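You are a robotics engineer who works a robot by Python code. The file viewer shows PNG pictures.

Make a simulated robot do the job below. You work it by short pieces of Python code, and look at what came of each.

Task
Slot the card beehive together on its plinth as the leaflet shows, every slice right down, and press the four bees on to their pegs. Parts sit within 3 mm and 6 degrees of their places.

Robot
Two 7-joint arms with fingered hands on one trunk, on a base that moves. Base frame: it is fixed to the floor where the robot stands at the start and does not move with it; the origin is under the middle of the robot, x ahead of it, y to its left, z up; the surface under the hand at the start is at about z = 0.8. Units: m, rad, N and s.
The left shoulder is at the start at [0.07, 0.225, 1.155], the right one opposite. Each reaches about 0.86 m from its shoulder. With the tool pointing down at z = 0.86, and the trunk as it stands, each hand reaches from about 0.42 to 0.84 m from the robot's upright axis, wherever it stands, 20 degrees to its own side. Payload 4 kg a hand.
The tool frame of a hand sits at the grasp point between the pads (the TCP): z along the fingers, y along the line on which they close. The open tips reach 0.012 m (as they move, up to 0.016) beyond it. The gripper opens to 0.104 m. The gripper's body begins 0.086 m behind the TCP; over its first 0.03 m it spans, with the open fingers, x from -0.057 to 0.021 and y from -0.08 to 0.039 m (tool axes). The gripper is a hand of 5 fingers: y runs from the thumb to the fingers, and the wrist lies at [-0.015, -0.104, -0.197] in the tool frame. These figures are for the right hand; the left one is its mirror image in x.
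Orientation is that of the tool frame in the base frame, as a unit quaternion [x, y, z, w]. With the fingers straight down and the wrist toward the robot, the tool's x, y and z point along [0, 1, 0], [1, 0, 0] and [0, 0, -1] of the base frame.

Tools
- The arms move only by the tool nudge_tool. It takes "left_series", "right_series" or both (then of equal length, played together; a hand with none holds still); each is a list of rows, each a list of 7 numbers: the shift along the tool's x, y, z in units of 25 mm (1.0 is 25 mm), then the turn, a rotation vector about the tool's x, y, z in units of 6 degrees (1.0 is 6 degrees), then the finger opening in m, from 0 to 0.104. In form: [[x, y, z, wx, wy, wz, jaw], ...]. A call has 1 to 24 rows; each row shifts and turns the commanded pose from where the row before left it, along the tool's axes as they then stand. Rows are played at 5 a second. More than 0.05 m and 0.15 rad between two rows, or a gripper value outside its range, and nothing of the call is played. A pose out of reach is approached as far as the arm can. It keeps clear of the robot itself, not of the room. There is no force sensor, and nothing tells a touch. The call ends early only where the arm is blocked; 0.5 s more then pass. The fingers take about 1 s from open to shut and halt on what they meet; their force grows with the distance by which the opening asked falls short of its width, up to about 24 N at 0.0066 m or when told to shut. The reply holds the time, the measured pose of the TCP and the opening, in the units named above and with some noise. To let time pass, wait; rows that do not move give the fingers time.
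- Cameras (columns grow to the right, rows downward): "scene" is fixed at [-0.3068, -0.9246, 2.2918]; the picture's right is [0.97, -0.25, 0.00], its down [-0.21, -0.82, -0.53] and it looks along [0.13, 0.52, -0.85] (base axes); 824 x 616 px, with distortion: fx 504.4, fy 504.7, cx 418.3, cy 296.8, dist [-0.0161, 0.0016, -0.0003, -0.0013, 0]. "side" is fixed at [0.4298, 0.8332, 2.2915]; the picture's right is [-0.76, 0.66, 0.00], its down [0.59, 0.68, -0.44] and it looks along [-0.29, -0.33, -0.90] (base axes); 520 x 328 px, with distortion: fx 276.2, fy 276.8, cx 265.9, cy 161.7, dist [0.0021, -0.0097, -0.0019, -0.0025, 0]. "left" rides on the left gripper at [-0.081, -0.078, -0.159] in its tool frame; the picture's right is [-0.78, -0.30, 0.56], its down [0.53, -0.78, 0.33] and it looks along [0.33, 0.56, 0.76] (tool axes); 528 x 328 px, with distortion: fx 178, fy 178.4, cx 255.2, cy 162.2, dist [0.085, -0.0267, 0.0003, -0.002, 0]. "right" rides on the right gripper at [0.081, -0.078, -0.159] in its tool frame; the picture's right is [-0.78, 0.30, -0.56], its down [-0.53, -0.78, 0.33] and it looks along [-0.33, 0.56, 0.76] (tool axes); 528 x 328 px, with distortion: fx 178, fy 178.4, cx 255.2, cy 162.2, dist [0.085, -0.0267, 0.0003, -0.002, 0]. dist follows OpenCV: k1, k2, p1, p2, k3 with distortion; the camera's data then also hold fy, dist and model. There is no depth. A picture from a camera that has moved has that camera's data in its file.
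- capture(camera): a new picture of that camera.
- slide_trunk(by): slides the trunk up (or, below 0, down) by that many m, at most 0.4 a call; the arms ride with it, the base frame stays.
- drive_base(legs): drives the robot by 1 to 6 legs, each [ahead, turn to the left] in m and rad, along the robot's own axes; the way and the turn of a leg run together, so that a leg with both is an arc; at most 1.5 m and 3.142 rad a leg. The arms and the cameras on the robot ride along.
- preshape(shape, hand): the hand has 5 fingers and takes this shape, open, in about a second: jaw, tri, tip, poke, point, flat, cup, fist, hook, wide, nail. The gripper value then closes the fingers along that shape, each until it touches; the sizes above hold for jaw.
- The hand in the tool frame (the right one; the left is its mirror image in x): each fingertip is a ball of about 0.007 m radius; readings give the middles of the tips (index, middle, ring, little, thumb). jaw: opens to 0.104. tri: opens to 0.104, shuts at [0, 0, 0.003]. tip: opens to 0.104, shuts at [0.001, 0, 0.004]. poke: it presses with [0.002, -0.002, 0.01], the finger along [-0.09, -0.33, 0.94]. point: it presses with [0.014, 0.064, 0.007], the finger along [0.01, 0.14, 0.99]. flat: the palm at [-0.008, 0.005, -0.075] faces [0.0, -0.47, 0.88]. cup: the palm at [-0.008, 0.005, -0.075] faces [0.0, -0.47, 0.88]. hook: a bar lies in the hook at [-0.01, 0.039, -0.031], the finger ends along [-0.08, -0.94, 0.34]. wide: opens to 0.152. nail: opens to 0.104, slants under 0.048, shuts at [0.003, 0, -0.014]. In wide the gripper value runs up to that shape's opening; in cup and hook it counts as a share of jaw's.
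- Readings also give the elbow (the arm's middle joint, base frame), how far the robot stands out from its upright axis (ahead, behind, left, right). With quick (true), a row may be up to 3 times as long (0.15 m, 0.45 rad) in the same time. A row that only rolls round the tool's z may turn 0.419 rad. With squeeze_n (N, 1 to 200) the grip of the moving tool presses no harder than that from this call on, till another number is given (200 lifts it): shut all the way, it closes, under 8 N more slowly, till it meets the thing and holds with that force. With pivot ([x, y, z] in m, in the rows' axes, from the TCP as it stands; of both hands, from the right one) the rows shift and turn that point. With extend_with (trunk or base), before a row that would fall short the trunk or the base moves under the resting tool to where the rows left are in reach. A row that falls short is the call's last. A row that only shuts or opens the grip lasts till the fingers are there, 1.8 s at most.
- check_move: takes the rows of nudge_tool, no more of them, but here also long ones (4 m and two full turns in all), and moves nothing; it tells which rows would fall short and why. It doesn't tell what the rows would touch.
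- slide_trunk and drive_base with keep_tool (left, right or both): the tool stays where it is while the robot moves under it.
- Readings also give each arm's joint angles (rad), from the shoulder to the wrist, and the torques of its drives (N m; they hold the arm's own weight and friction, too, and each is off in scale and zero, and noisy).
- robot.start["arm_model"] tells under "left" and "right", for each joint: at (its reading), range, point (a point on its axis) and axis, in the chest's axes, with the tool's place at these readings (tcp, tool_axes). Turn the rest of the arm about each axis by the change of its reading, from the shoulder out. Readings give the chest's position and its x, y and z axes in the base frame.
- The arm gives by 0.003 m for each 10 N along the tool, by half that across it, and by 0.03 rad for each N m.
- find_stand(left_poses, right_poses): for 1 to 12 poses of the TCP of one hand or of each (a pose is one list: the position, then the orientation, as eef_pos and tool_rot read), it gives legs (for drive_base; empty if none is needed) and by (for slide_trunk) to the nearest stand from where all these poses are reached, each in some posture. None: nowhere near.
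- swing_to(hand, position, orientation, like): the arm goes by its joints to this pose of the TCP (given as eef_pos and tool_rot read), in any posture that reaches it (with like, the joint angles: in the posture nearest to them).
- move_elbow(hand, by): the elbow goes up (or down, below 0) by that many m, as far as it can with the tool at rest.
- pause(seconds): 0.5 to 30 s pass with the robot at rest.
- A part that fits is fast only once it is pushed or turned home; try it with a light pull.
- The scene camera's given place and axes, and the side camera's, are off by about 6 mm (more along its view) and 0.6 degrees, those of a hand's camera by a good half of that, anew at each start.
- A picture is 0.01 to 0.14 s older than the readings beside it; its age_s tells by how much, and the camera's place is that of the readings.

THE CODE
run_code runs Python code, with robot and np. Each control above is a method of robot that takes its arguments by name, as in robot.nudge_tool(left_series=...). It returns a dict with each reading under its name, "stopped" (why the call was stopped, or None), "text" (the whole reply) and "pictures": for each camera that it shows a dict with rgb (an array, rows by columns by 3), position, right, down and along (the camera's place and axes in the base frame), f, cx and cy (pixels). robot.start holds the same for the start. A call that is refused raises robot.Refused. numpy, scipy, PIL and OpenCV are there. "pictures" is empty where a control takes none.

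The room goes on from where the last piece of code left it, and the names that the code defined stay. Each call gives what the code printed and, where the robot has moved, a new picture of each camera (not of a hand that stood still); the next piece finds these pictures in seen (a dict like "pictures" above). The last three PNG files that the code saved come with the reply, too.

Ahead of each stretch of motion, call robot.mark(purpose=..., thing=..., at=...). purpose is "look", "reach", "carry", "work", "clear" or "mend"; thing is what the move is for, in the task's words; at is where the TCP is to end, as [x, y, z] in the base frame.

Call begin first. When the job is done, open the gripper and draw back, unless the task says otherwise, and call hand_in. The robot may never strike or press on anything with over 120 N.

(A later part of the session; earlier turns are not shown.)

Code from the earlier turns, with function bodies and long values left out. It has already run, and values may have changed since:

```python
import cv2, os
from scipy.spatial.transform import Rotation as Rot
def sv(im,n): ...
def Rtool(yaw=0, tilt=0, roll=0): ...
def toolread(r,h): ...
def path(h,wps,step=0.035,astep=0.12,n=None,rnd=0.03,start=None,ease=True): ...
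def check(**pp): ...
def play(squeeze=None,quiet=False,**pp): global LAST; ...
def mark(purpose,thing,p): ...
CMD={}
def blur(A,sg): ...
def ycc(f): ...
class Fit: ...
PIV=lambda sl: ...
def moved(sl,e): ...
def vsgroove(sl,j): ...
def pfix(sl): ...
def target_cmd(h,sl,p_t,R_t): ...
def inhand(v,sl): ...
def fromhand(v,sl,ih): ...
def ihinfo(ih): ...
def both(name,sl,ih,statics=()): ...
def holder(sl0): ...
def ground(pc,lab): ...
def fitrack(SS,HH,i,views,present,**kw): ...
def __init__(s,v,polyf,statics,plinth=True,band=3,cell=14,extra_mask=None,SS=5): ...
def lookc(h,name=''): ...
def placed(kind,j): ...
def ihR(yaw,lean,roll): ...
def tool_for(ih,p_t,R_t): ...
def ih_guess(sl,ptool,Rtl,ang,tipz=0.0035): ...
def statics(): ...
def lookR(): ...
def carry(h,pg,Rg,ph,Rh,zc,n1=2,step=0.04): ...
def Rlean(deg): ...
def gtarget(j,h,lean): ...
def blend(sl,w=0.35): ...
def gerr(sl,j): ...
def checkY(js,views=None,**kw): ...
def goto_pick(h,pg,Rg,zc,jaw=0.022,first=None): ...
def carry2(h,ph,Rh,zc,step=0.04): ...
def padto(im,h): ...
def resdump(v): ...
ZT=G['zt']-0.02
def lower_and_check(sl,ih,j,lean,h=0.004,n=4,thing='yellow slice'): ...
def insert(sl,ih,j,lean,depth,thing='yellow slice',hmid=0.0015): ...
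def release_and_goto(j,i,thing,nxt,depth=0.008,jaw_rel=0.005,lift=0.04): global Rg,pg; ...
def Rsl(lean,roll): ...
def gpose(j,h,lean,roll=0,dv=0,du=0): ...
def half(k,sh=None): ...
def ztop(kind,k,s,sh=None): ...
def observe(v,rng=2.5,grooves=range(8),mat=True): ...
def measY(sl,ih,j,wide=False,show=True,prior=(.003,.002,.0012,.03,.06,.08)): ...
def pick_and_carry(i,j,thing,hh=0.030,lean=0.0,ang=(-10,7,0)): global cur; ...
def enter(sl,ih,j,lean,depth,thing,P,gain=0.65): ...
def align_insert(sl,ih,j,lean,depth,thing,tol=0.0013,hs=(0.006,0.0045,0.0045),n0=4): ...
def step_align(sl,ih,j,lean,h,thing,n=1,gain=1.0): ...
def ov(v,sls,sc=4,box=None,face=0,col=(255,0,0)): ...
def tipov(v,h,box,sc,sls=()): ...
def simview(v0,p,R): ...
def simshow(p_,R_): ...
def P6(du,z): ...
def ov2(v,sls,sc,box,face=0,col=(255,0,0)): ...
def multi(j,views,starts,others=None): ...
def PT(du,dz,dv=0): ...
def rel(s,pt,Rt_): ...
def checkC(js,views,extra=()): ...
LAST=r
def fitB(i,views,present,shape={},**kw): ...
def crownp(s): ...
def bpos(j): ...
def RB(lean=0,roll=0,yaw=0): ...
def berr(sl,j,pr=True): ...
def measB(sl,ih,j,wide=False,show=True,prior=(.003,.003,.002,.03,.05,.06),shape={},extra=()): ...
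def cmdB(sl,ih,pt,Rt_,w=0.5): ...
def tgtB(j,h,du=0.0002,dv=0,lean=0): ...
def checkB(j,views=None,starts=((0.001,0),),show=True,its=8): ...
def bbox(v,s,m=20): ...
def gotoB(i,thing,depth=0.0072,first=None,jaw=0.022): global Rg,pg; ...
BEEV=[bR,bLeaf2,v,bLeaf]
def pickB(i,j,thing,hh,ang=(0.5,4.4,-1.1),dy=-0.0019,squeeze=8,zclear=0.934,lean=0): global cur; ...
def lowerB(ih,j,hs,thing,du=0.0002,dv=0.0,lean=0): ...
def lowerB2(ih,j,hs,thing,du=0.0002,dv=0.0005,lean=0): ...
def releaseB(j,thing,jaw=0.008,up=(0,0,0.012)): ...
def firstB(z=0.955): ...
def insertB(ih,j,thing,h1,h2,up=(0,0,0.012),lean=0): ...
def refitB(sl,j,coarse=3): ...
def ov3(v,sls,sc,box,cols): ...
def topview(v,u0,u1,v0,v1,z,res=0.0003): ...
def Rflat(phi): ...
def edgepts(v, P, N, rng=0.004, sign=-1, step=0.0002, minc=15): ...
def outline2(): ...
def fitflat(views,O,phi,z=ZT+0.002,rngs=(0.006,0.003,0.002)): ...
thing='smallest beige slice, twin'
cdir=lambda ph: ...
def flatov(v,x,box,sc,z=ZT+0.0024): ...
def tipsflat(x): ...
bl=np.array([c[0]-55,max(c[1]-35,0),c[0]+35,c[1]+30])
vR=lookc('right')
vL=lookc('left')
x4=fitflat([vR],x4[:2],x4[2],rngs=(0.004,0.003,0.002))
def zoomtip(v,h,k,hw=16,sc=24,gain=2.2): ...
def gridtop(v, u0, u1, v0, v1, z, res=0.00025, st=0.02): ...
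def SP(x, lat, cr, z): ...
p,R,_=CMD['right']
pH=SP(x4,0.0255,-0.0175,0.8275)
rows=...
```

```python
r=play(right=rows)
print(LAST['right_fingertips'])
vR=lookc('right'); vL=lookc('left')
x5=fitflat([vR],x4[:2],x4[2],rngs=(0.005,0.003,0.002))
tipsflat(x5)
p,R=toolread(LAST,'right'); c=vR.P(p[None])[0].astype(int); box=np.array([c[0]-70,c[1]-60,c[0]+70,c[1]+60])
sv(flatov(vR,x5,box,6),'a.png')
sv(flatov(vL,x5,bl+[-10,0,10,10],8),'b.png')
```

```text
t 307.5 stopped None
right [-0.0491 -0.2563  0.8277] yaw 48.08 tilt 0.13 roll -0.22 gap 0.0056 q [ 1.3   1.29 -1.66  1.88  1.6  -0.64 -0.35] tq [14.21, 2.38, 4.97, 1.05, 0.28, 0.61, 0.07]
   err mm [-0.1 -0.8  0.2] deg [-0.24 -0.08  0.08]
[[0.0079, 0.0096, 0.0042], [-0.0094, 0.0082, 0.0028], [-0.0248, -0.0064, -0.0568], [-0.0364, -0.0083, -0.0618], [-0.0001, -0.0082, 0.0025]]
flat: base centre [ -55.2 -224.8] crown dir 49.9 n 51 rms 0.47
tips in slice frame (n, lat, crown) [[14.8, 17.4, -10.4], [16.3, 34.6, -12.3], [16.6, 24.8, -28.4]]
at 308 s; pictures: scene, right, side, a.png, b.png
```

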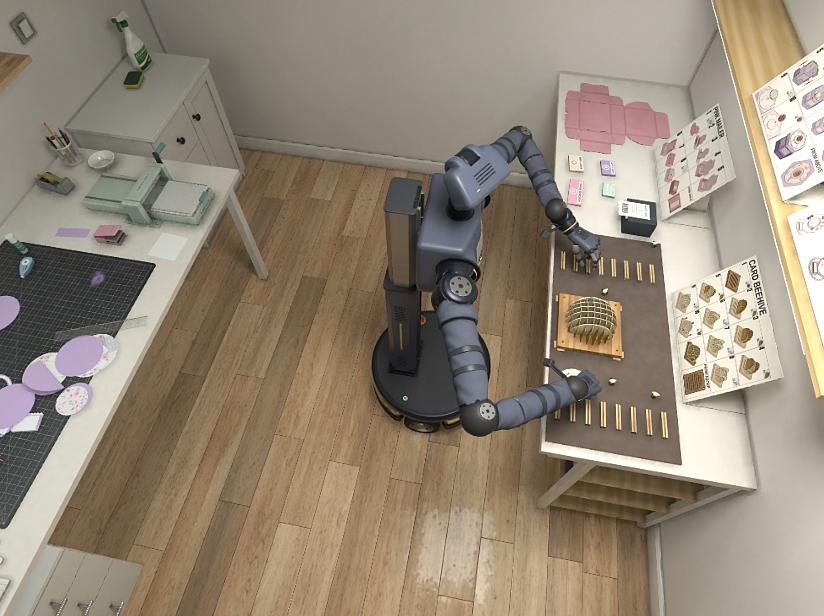

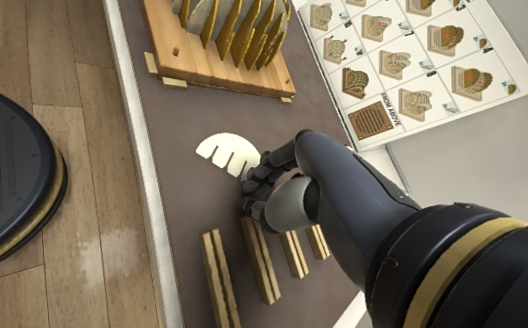

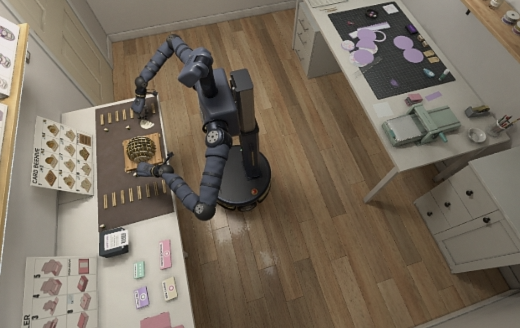

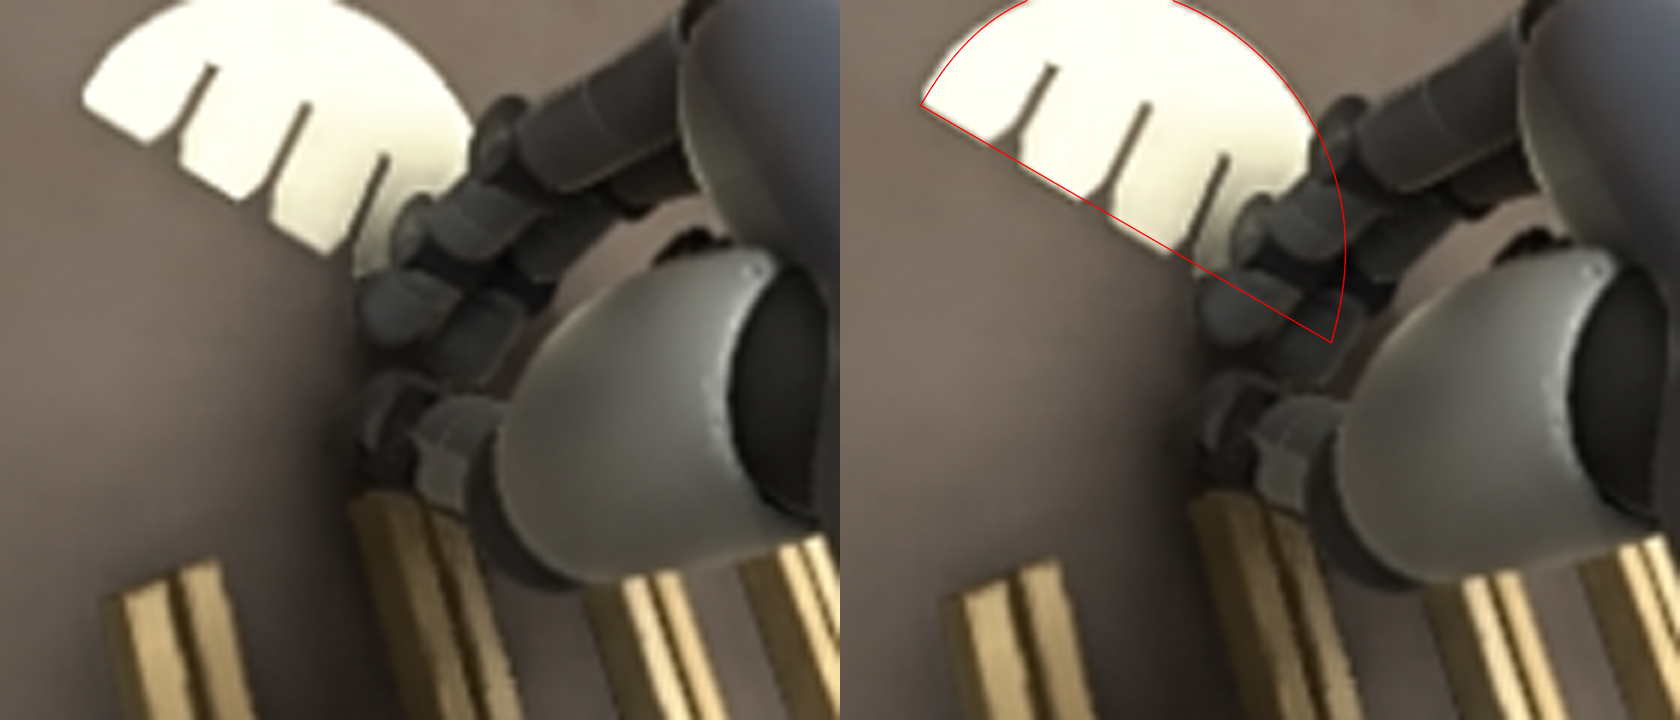

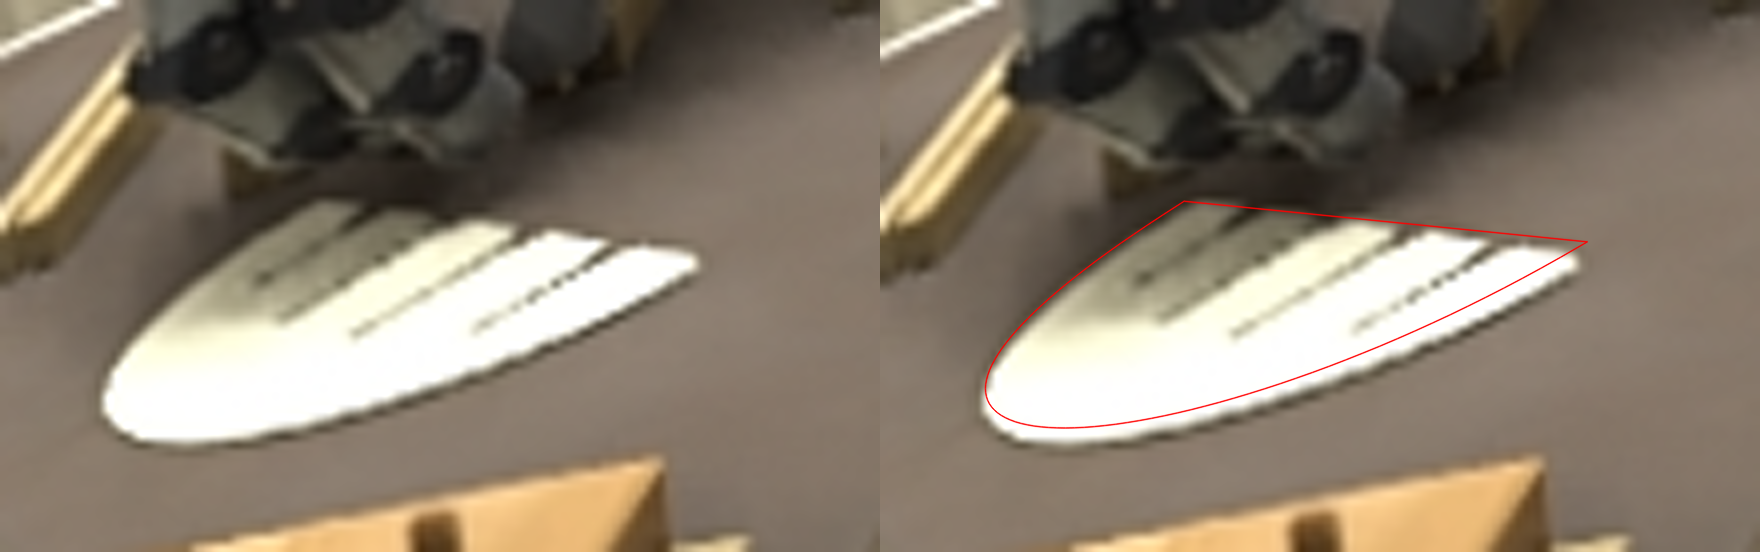

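```python
def arcrows(x,lat,cr,d,dphi,n,z,dy=4,roll=3.5,jaw=0.003):
    C=SP(x,-d,0.0245,z); t=SP(x,lat,cr,z)-C; out=[]
    for k in range(1,n+1):
        a=dphi*k/n; out.append((C+Rot.from_euler('z',a,degrees=True).apply(t),Rtool(x[2]+a+dy,0,roll),jaw))
    return out
zq=0.8180
rows=[(SP(x5,0.0255,-0.0185,0.8225),Rtool(x5[2]+2,0,2),0.003),(SP(x5,0.0255,-0.0178,zq),Rtool(x5[2]+4,0,3.5),0.003),(SP(x5,0.0255,-0.0175,zq),Rtool(x5[2]+4,0,3.5),0.003),(SP(x5,0.0255,-0.0135,zq),Rtool(x5[2]+4,0,3.5),0.003)]
rows+=arcrows(x5,0.0255,-0.0135,0.027,55,10,zq)
mark('mend',thing,rows[-1][0])
r=play(right=rows)
print(LAST['right_fingertips'])
vR=lookc('right'); vL=lookc('left')
C=SP(x5,-0.027,0.0245,0); g=C+Rot.from_euler('z',55,degrees=True).apply(SP(x5,0,0,0)-C); xg=np.r_[g[:2],x5[2]+55]
p,R=toolread(LAST,'right'); c=vR.P(p[None])[0].astype(int); box=np.array([c[0]-90,c[1]-85,c[0]+50,c[1]+45])
sv(flatov(vR,xg,box,6),'a.png')
x6=fitflat([vR],xg[:2],xg[2],rngs=(0.008,0.005,0.003,0.002)); tipsflat(x6); print(xg)
sv(flatov(vR,x6,box,6),'b.png')
```

```text
t 310.8 stopped None
right [ 0.0007 -0.2123  0.8191] yaw 109.07 tilt 0.13 roll 2.98 gap 0.004 q [ 1.3   0.78 -1.56  1.19  2.12 -1.37 -1.61] tq [20.11, 0.21, 3.89, 0.42, 0.71, 0.38, -0.09]
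   err mm [ 0.2 -0.4  1.1] deg [ 0.05 -0.54  0.14]
[[0.0092, 0.0086, 0.0043], [-0.0087, 0.0073, 0.0026], [-0.0256, -0.0064, -0.0548], [-0.0374, -0.0084, -0.0624], [-0.0009, -0.0093, 0.0025]]
flat: base centre [ -28.1 -203. ] crown dir 96.5 n 42 rms 0.33
tips in slice frame (n, lat, crown) [[6.6, 16.5, -6.1], [7.4, 34.3, -3.4], [8.0, 30.3, -21.3]]
[ -0.0277  -0.2054 104.9298]
at 311 s; pictures: scene, right, side, a.png, b.png
```

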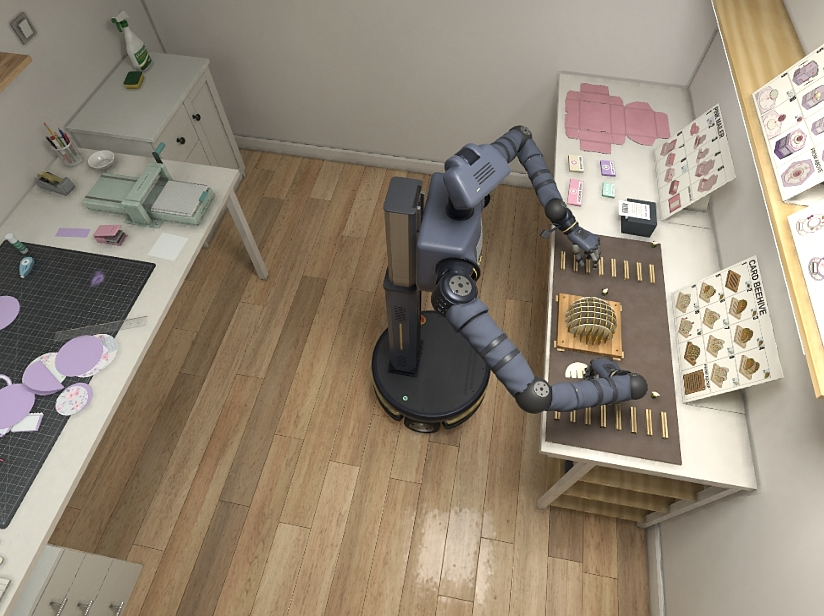

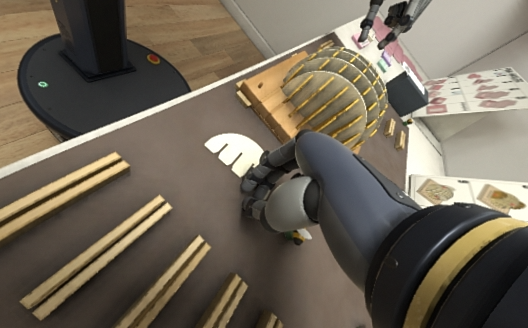

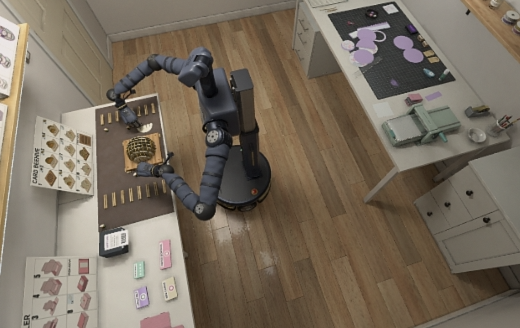

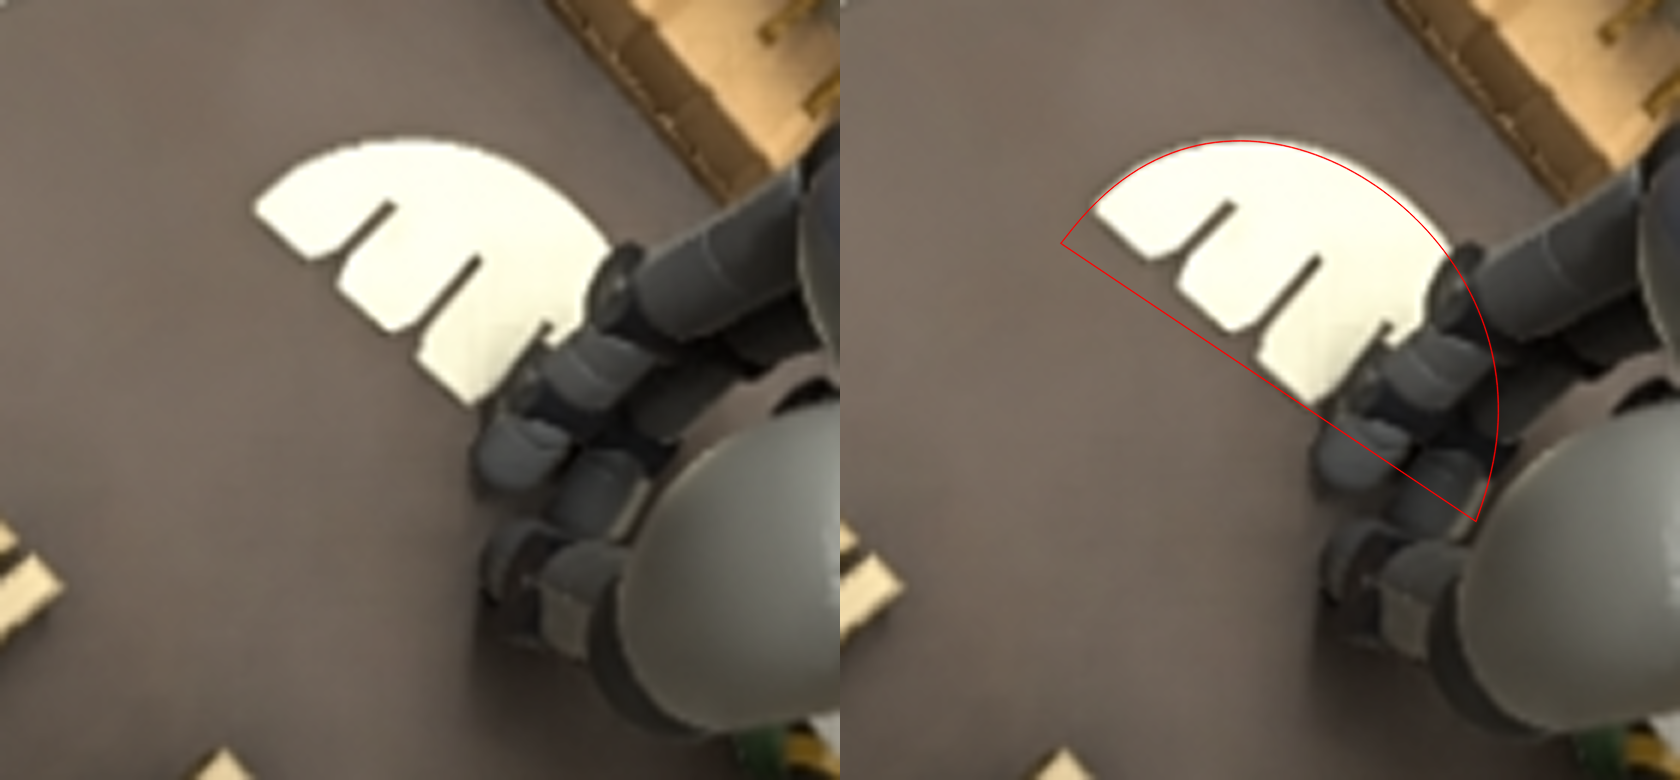

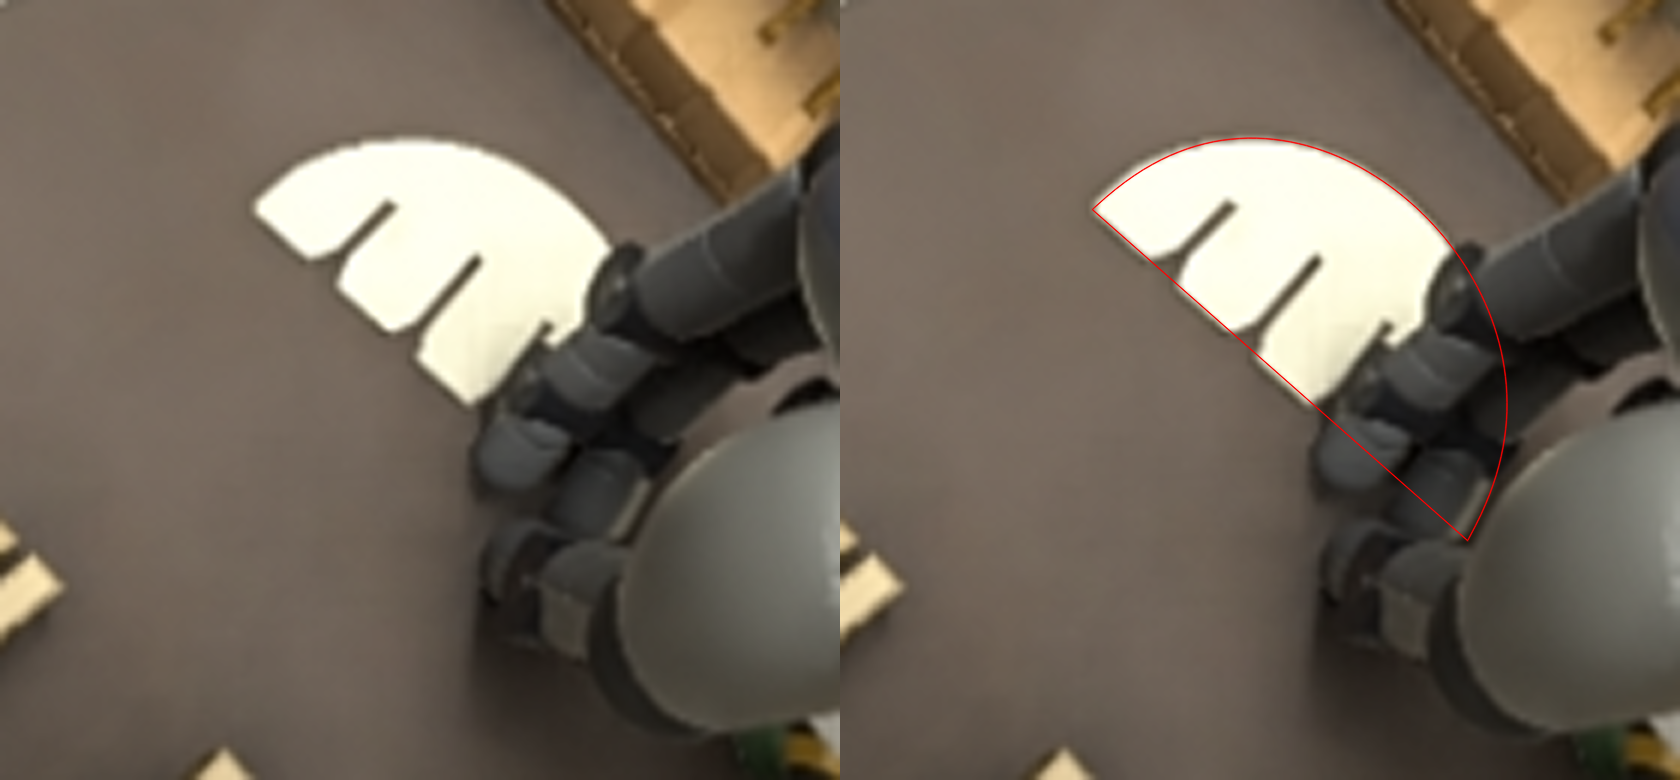

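```python
L=half(3); th=np.linspace(0,np.pi,600); OUT=np.c_[L*np.cos(th),np.nan_to_num(ztop('B',3,L*np.cos(th)*0.99999))]
OUT=np.vstack([OUT,np.c_[np.linspace(-L,L,400),np.zeros(400)]])
from matplotlib.path import Path as _P if False else None
```

```text
Traceback (most recent call last):
  File "code161", line 3
    from matplotlib.path import Path as _P if False else None
                                           ^^
SyntaxError: invalid syntax
at 311 s; pictures: none, as the robot has not moved
```

```python
L3=half(3); th=np.linspace(0,np.pi,1500); OUT=np.c_[L3*np.cos(th),np.nan_to_num(ztop('B',3,L3*np.cos(th)*0.99999))]
OUT=np.vstack([OUT,np.c_[np.linspace(-L3,L3,1000),np.zeros(1000)]])-[0,0.0245]
def simpush(x,traj,mu,rho=0.0345,rp=0.005):
    com=x[:2]+0.0245*cdir(x[2])[:2]; ph=x[2]
    for a,b in zip(traj[:-1],traj[1:]):
        n=int(np.linalg.norm(b-a)/0.0002)+1
        for k in range(1,n+1):
            q=a+(b-a)*k/n; dv=(b-a)/n
            A=np.c_[cdir(ph-90)[:2],cdir(ph)[:2]]; ql=(q-com)@A
            i=np.argmin(((OUT-ql)**2).sum(1)); r=OUT[i]; d=np.linalg.norm(r-ql)
            if d>rp: continue
            nn=(r-ql)/d; t=np.array([-nn[1],nn[0]]); k2=np.array([-r[1],r[0]])
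            M=np.eye(2)+np.outer(k2,k2)/rho**2; vl=dv@A; vl=vl+(rp-d-vl@nn)*nn
            F=np.linalg.solve(M,vl)
            if F@nn<=0 or abs(F@t)>mu*(F@nn):
                F=nn+mu*np.sign(F@t)*t; F=F*(vl@nn)/(nn@M@F)
            com=com+A@F; ph+=np.degrees(k2@F/rho**2)
    return np.round(com*1e3,1),round(ph,1),np.round(ql*1e3+[0,24.5],1)
for lat,cr,dirn,ln in [(-0.015,0.060,-90,0.033),(-0.022,0.058,-90,0.035),(-0.022,0.058,-80,0.035),(-0.010,0.061,-90,0.032)]:
    a=SP(x6,lat,cr,0)[:2]; b=a+ln*cdir(dirn)[:2]
    print(lat,dirn,np.round(a,4),[simpush(x6,[a,b],mu) for mu in(0.1,0.35,0.8)])
```

```text
-0.015 -90 [-0.0497 -0.1451] [(array([ -20.3, -200.7]), np.float64(107.1), array([-21.5,  54.6])), (array([ -24.2, -203.3]), np.float64(112.1), array([-14.2,  57.2])), (array([ -24.3, -203.3]), np.float64(112.2), array([-14.1,  57.3]))]
-0.022 -90 [-0.0565 -0.1479] [(array([ -18.4, -195.2]), np.float64(108.2), array([-32.3,  48. ])), (array([ -22.4, -199.1]), np.float64(114.7), array([-24.1,  53.3])), (array([ -24. , -200.5]), np.float64(117.4), array([-20.8,  54.9]))]
-0.022 -80 [-0.0565 -0.1479] [(array([ -16.7, -200.1]), np.float64(109.8), array([-25.7,  52.4])), (array([ -19.3, -202.3]), np.float64(113.7), array([-20.5,  55. ])), (array([ -19.3, -202.3]), np.float64(113.7), array([-20.5,  55. ]))]
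-0.01 -90 [-0.0449 -0.1435] [(array([ -22.8, -203.7]), np.float64(105.3), array([-13.8,  57.3])), (array([ -25.4, -205. ]), np.float64(108.2), array([-9.3, 58.3])), (array([ -25.4, -205. ]), np.float64(108.2), array([-9.3, 58.3]))]
at 311 s; pictures: none, as the robot has not moved
```

```python
TH=np.array([-0.0005,-0.0088,0.0025])
def thumbat(q,R): return np.array(q)-R@TH
Rp=Rtool(108,-12)
a=SP(x6,-0.015,0.0615,ZT+0.0057); b=a+0.037*cdir(-90)
p,R,_=CMD['right']
rows=[(p+[0,-0.001,0.008],R,0.003)]
rows+=path('right',[(p+[-0.008,0.010,0.013],Rtool(109,-3,2),0.003),(thumbat(a+[0.002,-0.002,0.012],Rp),Rp,0.003),(thumbat(a+[0,0,0.004],Rp),Rp,0.003)],step=0.022,rnd=0.004,start=rows[-1])
rows+=[(thumbat(a,Rp),Rp,0.003),(thumbat(a+[0,-0.001,0],Rp),Rp,0.003)]
rows+=[(thumbat(a+(b-a)*k/6,Rp),Rp,0.003) for k in range(1,7)]
T=np.array(LAST['right_fingertips'])
for q in rows: print(np.round(q[0],4), np.round((q[0]+T[[0,1,4]]@q[1].T-[0,0,ZT])*1e3,0).tolist())
```

```text
[ 0.0004 -0.2128  0.826 ] [[-11.0, -208.0, 14.0], [6.0, -203.0, 14.0], [4.0, -221.0, 15.0]]
[-0.0079 -0.2013  0.8307] [[-20.0, -196.0, 19.0], [-2.0, -191.0, 20.0], [-4.0, -210.0, 19.0]]
[-0.0183 -0.186   0.8309] [[-30.0, -181.0, 19.0], [-13.0, -176.0, 20.0], [-15.0, -194.0, 19.0]]
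[-0.0287 -0.1707  0.8308] [[-40.0, -165.0, 19.0], [-23.0, -161.0, 20.0], [-25.0, -179.0, 18.0]]
[-0.0392 -0.1553  0.8307] [[-51.0, -149.0, 19.0], [-33.0, -145.0, 21.0], [-36.0, -163.0, 18.0]]
[-0.0495 -0.1402  0.8304] [[-61.0, -134.0, 19.0], [-44.0, -130.0, 21.0], [-46.0, -148.0, 17.0]]
[-0.0529 -0.1361  0.8226] [[-64.0, -130.0, 12.0], [-47.0, -126.0, 13.0], [-49.0, -144.0, 10.0]]
[-0.0529 -0.1361  0.8186] [[-64.0, -130.0, 8.0], [-47.0, -126.0, 9.0], [-49.0, -144.0, 6.0]]
[-0.0529 -0.1371  0.8186] [[-64.0, -131.0, 8.0], [-47.0, -127.0, 9.0], [-49.0, -145.0, 6.0]]
[-0.0529 -0.1422  0.8186] [[-64.0, -136.0, 8.0], [-47.0, -132.0, 9.0], [-49.0, -150.0, 6.0]]
[-0.0529 -0.1484  0.8186] [[-64.0, -142.0, 8.0], [-47.0, -138.0, 9.0], [-49.0, -156.0, 6.0]]
[-0.0529 -0.1546  0.8186] [[-64.0, -149.0, 8.0], [-47.0, -145.0, 9.0], [-49.0, -162.0, 6.0]]
[-0.0529 -0.1607  0.8186] [[-64.0, -155.0, 8.0], [-47.0, -151.0, 9.0], [-49.0, -169.0, 6.0]]
[-0.0529 -0.1669  0.8186] [[-64.0, -161.0, 8.0], [-47.0, -157.0, 9.0], [-49.0, -175.0, 6.0]]
[-0.0529 -0.1731  0.8186] [[-64.0, -167.0, 8.0], [-47.0, -163.0, 9.0], [-49.0, -181.0, 6.0]]
at 311 s; pictures: none, as the robot has not moved
```

```python
mark('mend',thing,rows[-1][0])
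r=play(right=rows)
print(LAST['right_fingertips'])
vR=lookc('right'); vL=lookc('left')
xg=np.r_[np.array([-0.023,-0.205])-0.0245*cdir(112)[:2],112]
p,R=toolread(LAST,'right'); c=vR.P(p[None])[0].astype(int); box=np.array([c[0]-70,c[1]-35,c[0]+90,c[1]+105])
sv(flatov(vR,xg,box,5),'a.png')
x7=fitflat([vR],xg[:2],xg[2],rngs=(0.008,0.005,0.003,0.002)); tipsflat(x7); print(xg)
sv(flatov(vR,x7,box,5),'b.png')
sv(flatov(vL,x7,bl+[-20,0,0,10],8),'c.png')
```

```text
t 314.3 stopped None
right [-0.0531 -0.168   0.8211] yaw 108.04 tilt -12.09 roll -0.29 gap 0.0045 q [ 1.17  0.92 -1.47  1.43  2.25 -1.24 -1.62] tq [16.46, 6.15, 3.28, -0.62, -0.92, -0.03, -0.11]
   err mm [-0.3  5.   2.5] deg [ 0.17 -0.24 -0.03]
[[0.0092, 0.0086, 0.0043], [-0.0087, 0.0092, 0.0038], [-0.0256, -0.0064, -0.0548], [-0.0374, -0.0084, -0.0624], [0.0, -0.0086, 0.002]]
flat: base centre [  -8.7 -218.1] crown dir 113.4 n 33 rms 0.34
tips in slice frame (n, lat, crown) [[10.0, -29.2, 73.7], [10.7, -11.3, 72.5], [8.7, -21.7, 55.6]]
[ -0.0138  -0.2277 112.    ]
at 314 s; pictures: scene, right, side, a.png, b.png, c.png
```

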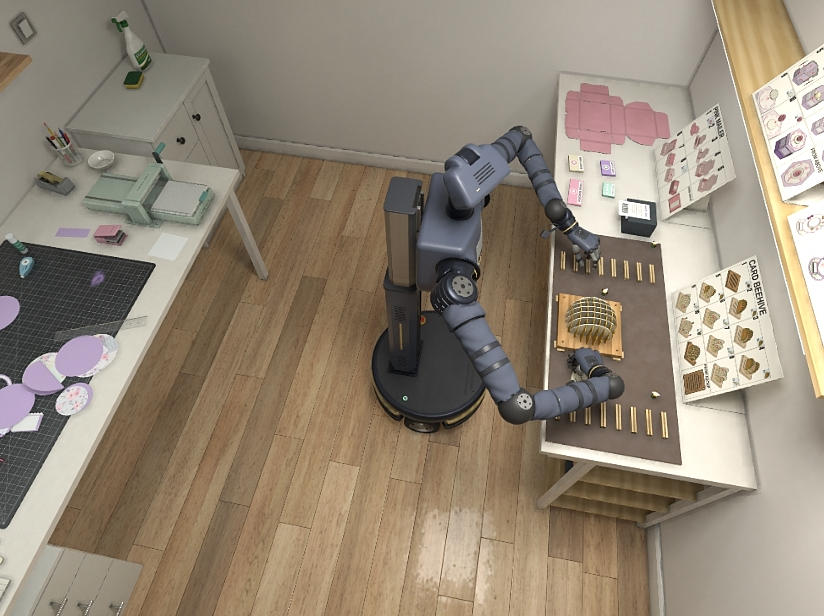

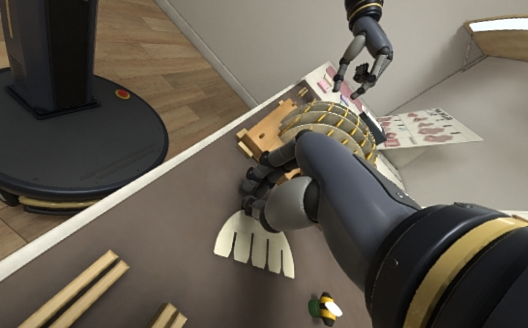

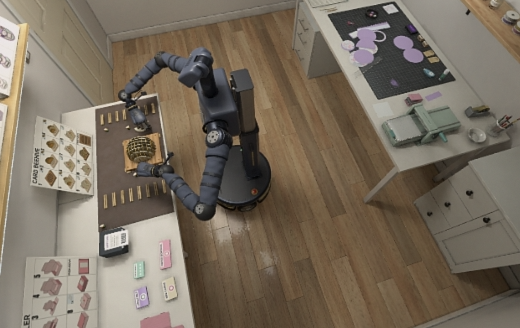

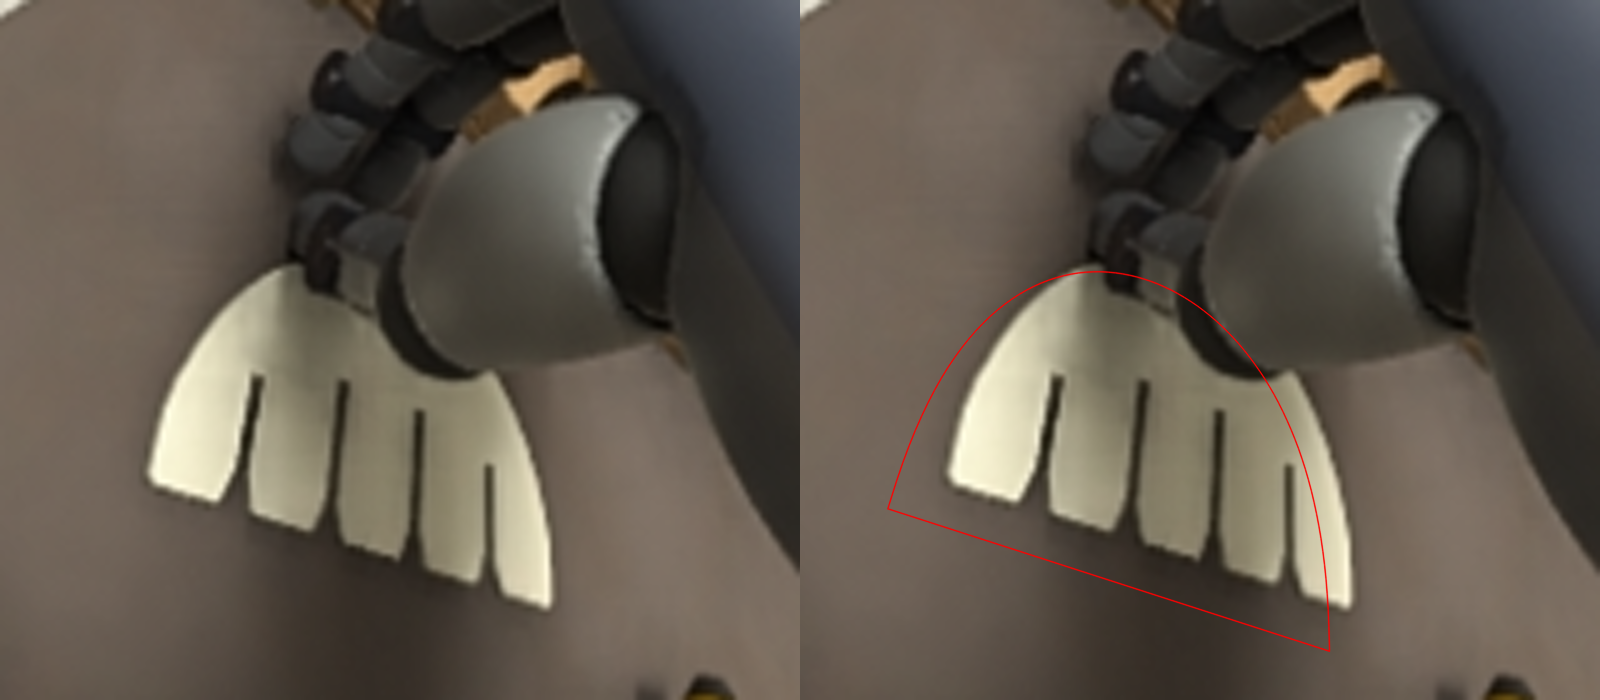

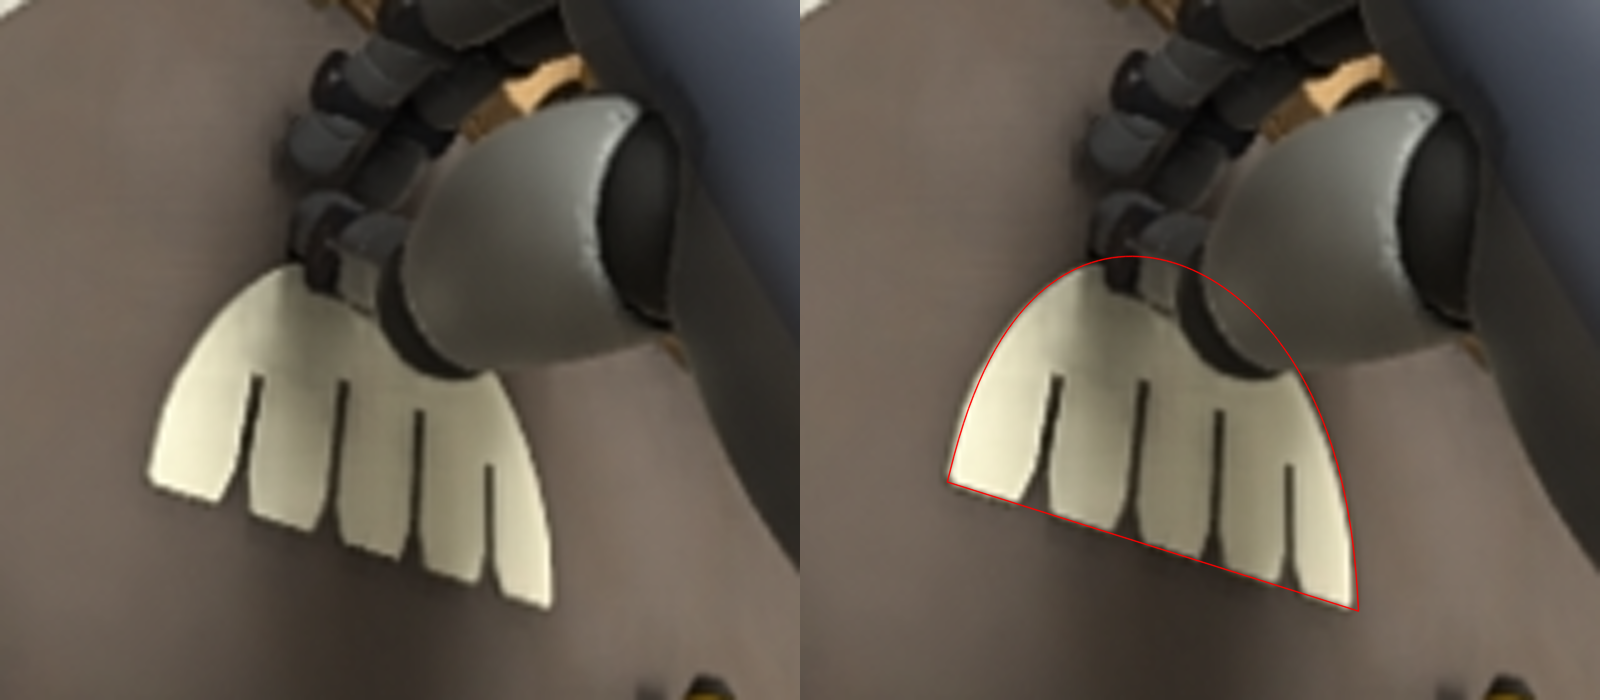

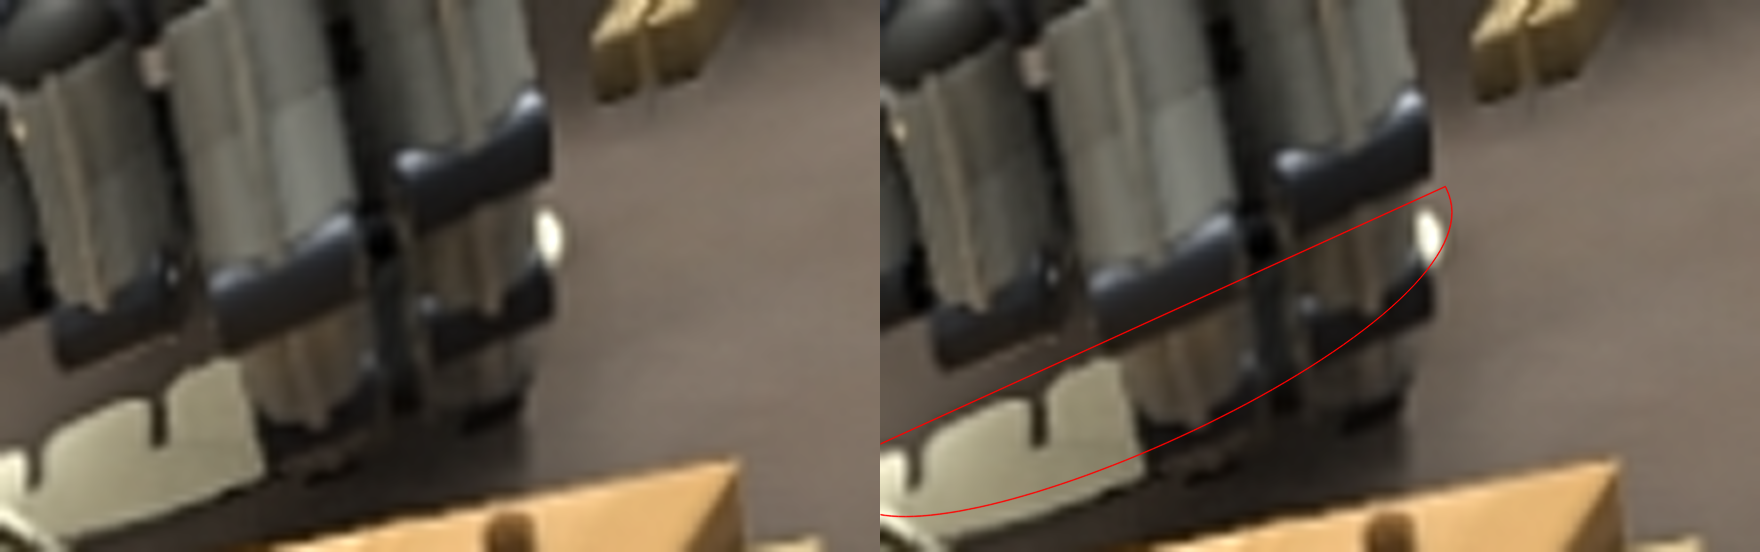

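```python
p,R,_=CMD['right']
x=x7
Rs=Rtool(x[2]+3,0,2.5)
rows=[(p+[0,0.004,0.009],R,0.003)]
rows+=path('right',[(p+[0.008,-0.003,0.013],Rtool(110,-9),0.003),(SP(x,0.031,-0.0175,0.8305),Rs,0.003),(SP(x,0.0315,-0.0195,0.8235),Rs,0.003)],step=0.024,rnd=0.004,start=rows[-1])
rows+=[(SP(x,0.0315,-0.0195,zq),Rs,0.003),(SP(x,0.0315,-0.0185,zq),Rs,0.003),(SP(x,0.0315,-0.0135,zq),Rs,0.003)]
rows+=arcrows(x,0.0315,-0.0135,0.031,78,13,zq,dy=3,roll=2.5)
print(len(rows))
for q in rows: print(np.round(q[0],4), np.round((q[0]+T[[0,1,4]]@q[1].T-[0,0,ZT])*1e3,0).tolist())
print(check(right=rows)['text'][:200])
sv(gridtop(vR,-0.08,0.12,-0.28,-0.14,ZT,0.0002),'a.png')
```

```text
23
[-0.0529 -0.1691  0.8276] [[-64.0, -163.0, 17.0], [-47.0, -159.0, 18.0], [-49.0, -177.0, 15.0]]
[-0.0422 -0.1778  0.8315] [[-54.0, -172.0, 20.0], [-37.0, -168.0, 21.0], [-38.0, -186.0, 19.0]]
[-0.0258 -0.1883  0.8313] [[-38.0, -183.0, 19.0], [-21.0, -178.0, 21.0], [-22.0, -196.0, 19.0]]
[-0.0094 -0.1988  0.8311] [[-21.0, -194.0, 19.0], [-4.0, -188.0, 20.0], [-5.0, -207.0, 19.0]]
[ 0.007  -0.2093  0.8308] [[-5.0, -205.0, 19.0], [12.0, -199.0, 20.0], [12.0, -217.0, 19.0]]
[ 0.0233 -0.2197  0.8306] [[11.0, -216.0, 18.0], [28.0, -209.0, 19.0], [28.0, -228.0, 19.0]]
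[ 0.0279 -0.2235  0.8235] [[16.0, -220.0, 11.0], [32.0, -213.0, 12.0], [33.0, -232.0, 12.0]]
[ 0.0279 -0.2235  0.818 ] [[16.0, -220.0, 5.0], [32.0, -213.0, 6.0], [33.0, -232.0, 7.0]]
[ 0.0275 -0.2226  0.818 ] [[15.0, -219.0, 5.0], [32.0, -212.0, 6.0], [32.0, -231.0, 7.0]]
[ 0.0256 -0.218   0.818 ] [[13.0, -214.0, 5.0], [30.0, -208.0, 6.0], [30.0, -226.0, 7.0]]
[ 0.0262 -0.2104  0.818 ] [[14.0, -208.0, 5.0], [30.0, -200.0, 6.0], [32.0, -218.0, 7.0]]
[ 0.0261 -0.2027  0.818 ] [[13.0, -202.0, 5.0], [28.0, -192.0, 6.0], [32.0, -210.0, 7.0]]
[ 0.0251 -0.1951  0.818 ] [[12.0, -196.0, 5.0], [26.0, -184.0, 6.0], [32.0, -201.0, 7.0]]
[ 0.0234 -0.1877  0.818 ] [[11.0, -189.0, 5.0], [23.0, -176.0, 6.0], [31.0, -193.0, 7.0]]
[ 0.0209 -0.1805  0.818 ] [[9.0, -183.0, 5.0], [20.0, -169.0, 6.0], [29.0, -185.0, 7.0]]
[ 0.0177 -0.1735  0.818 ] [[6.0, -178.0, 5.0], [15.0, -163.0, 6.0], [26.0, -177.0, 7.0]]
[ 0.0137 -0.167   0.818 ] [[2.0, -173.0, 5.0], [10.0, -156.0, 6.0], [23.0, -170.0, 7.0]]
[ 0.0091 -0.1608  0.818 ] [[-2.0, -168.0, 5.0], [4.0, -151.0, 6.0], [18.0, -163.0, 7.0]]
[ 0.0039 -0.1553  0.818 ] [[-6.0, -163.0, 5.0], [-2.0, -146.0, 6.0], [13.0, -156.0, 7.0]]
[-0.0019 -0.1502  0.818 ] [[-11.0, -159.0, 5.0], [-9.0, -141.0, 6.0], [7.0, -150.0, 7.0]]
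[-0.0082 -0.1459  0.818 ] [[-16.0, -156.0, 5.0], [-16.0, -138.0, 6.0], [1.0, -145.0, 7.0]]
[-0.0149 -0.1421  0.818 ] [[-22.0, -153.0, 5.0], [-23.0, -135.0, 6.0], [-6.0, -140.0, 7.0]]
[-0.0219 -0.1392  0.818 ] [[-28.0, -150.0, 5.0], [-31.0, -133.0, 6.0], [-13.0, -136.0, 7.0]]
every row is in reach
right fingertips at the last pose, as now bent (base frame): [[0.386, -0.377, 0.813], [0.388, -0.359, 0.812], [0.407, -0.343, 0.871], [0.41, -0.331, 0.877], [0.404, -0.37, 0.815]]
every row is in reach
right fingertips at the last pose, as now bent (base frame): [[0.386, -0.377, 0.813], [0.388, -0.359, 0.812], [0.407, -0.343, 0.871], [0.41, -0.331, 0.877], [0.404, -0.37, 0.815]
at 314 s; pictures: scene, side, a.png
```

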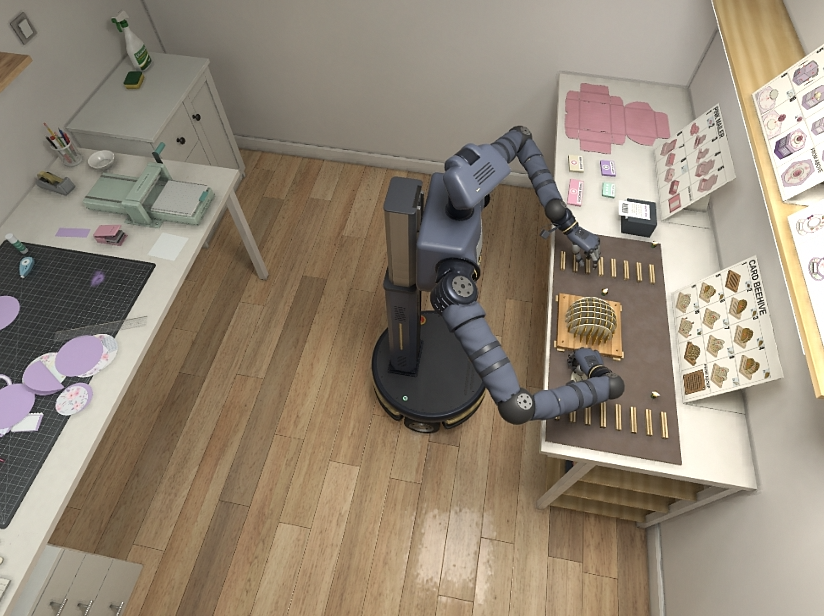

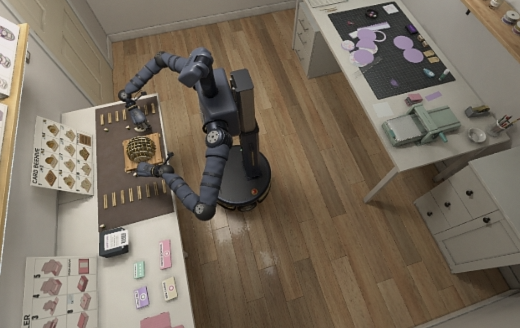

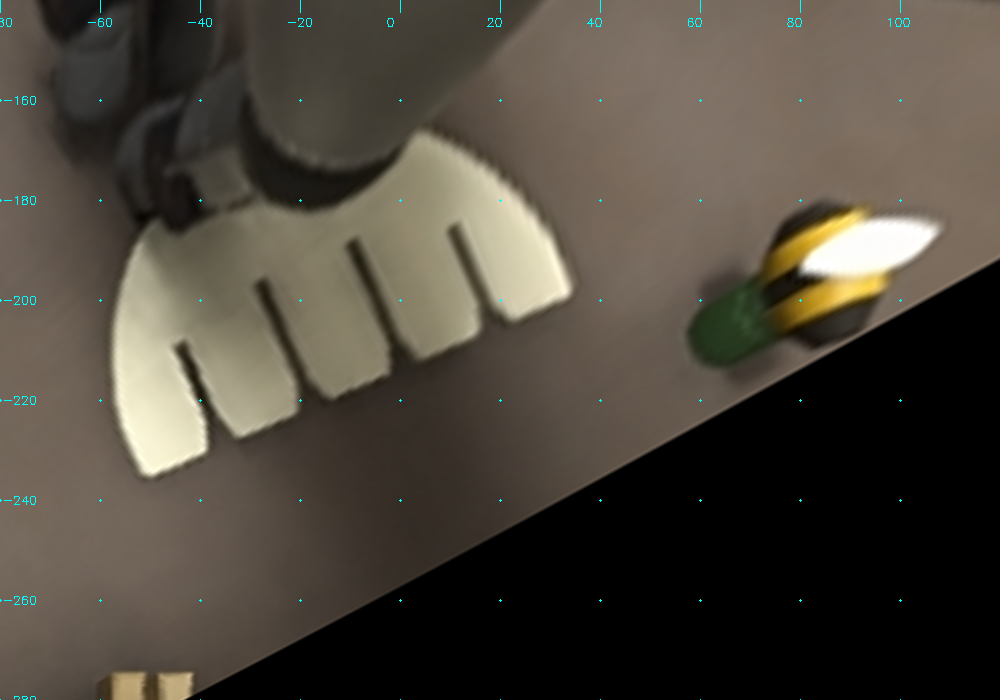

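```python
BEEV.append(vR)
mark('mend',thing,rows[-1][0])
r=play(right=rows)
print(LAST['right_fingertips'])
vR=lookc('right'); vL=lookc('left')
C=SP(x,-0.031,0.0245,0); g=C+Rot.from_euler('z',75,degrees=True).apply(SP(x,0,0,0)-C); xg=np.r_[g[:2],x[2]+75]
p,R=toolread(LAST,'right'); c=vR.P(p[None])[0].astype(int); box=np.array([c[0]-90,c[1]-85,c[0]+50,c[1]+45])
sv(flatov(vR,xg,box,6),'a.png')
x8=fitflat([vR],xg[:2],xg[2],rngs=(0.008,0.005,0.003,0.002)); tipsflat(x8); print(xg)
sv(flatov(vR,x8,box,6),'b.png')
```

```text
t 319.5 stopped None
right [-0.0215 -0.1382  0.8194] yaw -165.90 tilt 0.06 roll 2.60 gap 0.0023 q [ 1.42  0.36 -1.75  1.13  1.83 -1.88 -2.59] tq [20.53, -1.68, 3.0, 0.35, 1.16, -0.16, -0.15]
   err mm [0.5 1.  1.4] deg [-0.08 -0.08 -0.26]
[[0.0083, 0.0089, 0.0045], [-0.0094, 0.0082, 0.0037], [-0.0256, -0.0064, -0.0548], [-0.0374, -0.0084, -0.0624], [-0.0018, -0.0079, 0.003]]
flat: base centre [ -32.2 -160.7] crown dir 181.5 n 39 rms 0.28
tips in slice frame (n, lat, crown) [[6.7, 12.0, -4.5], [6.6, 29.5, -1.3], [7.7, 25.6, -18.7]]
[ -0.0272  -0.1737 188.3616]
at 319 s; pictures: scene, right, side, a.png, b.png
```

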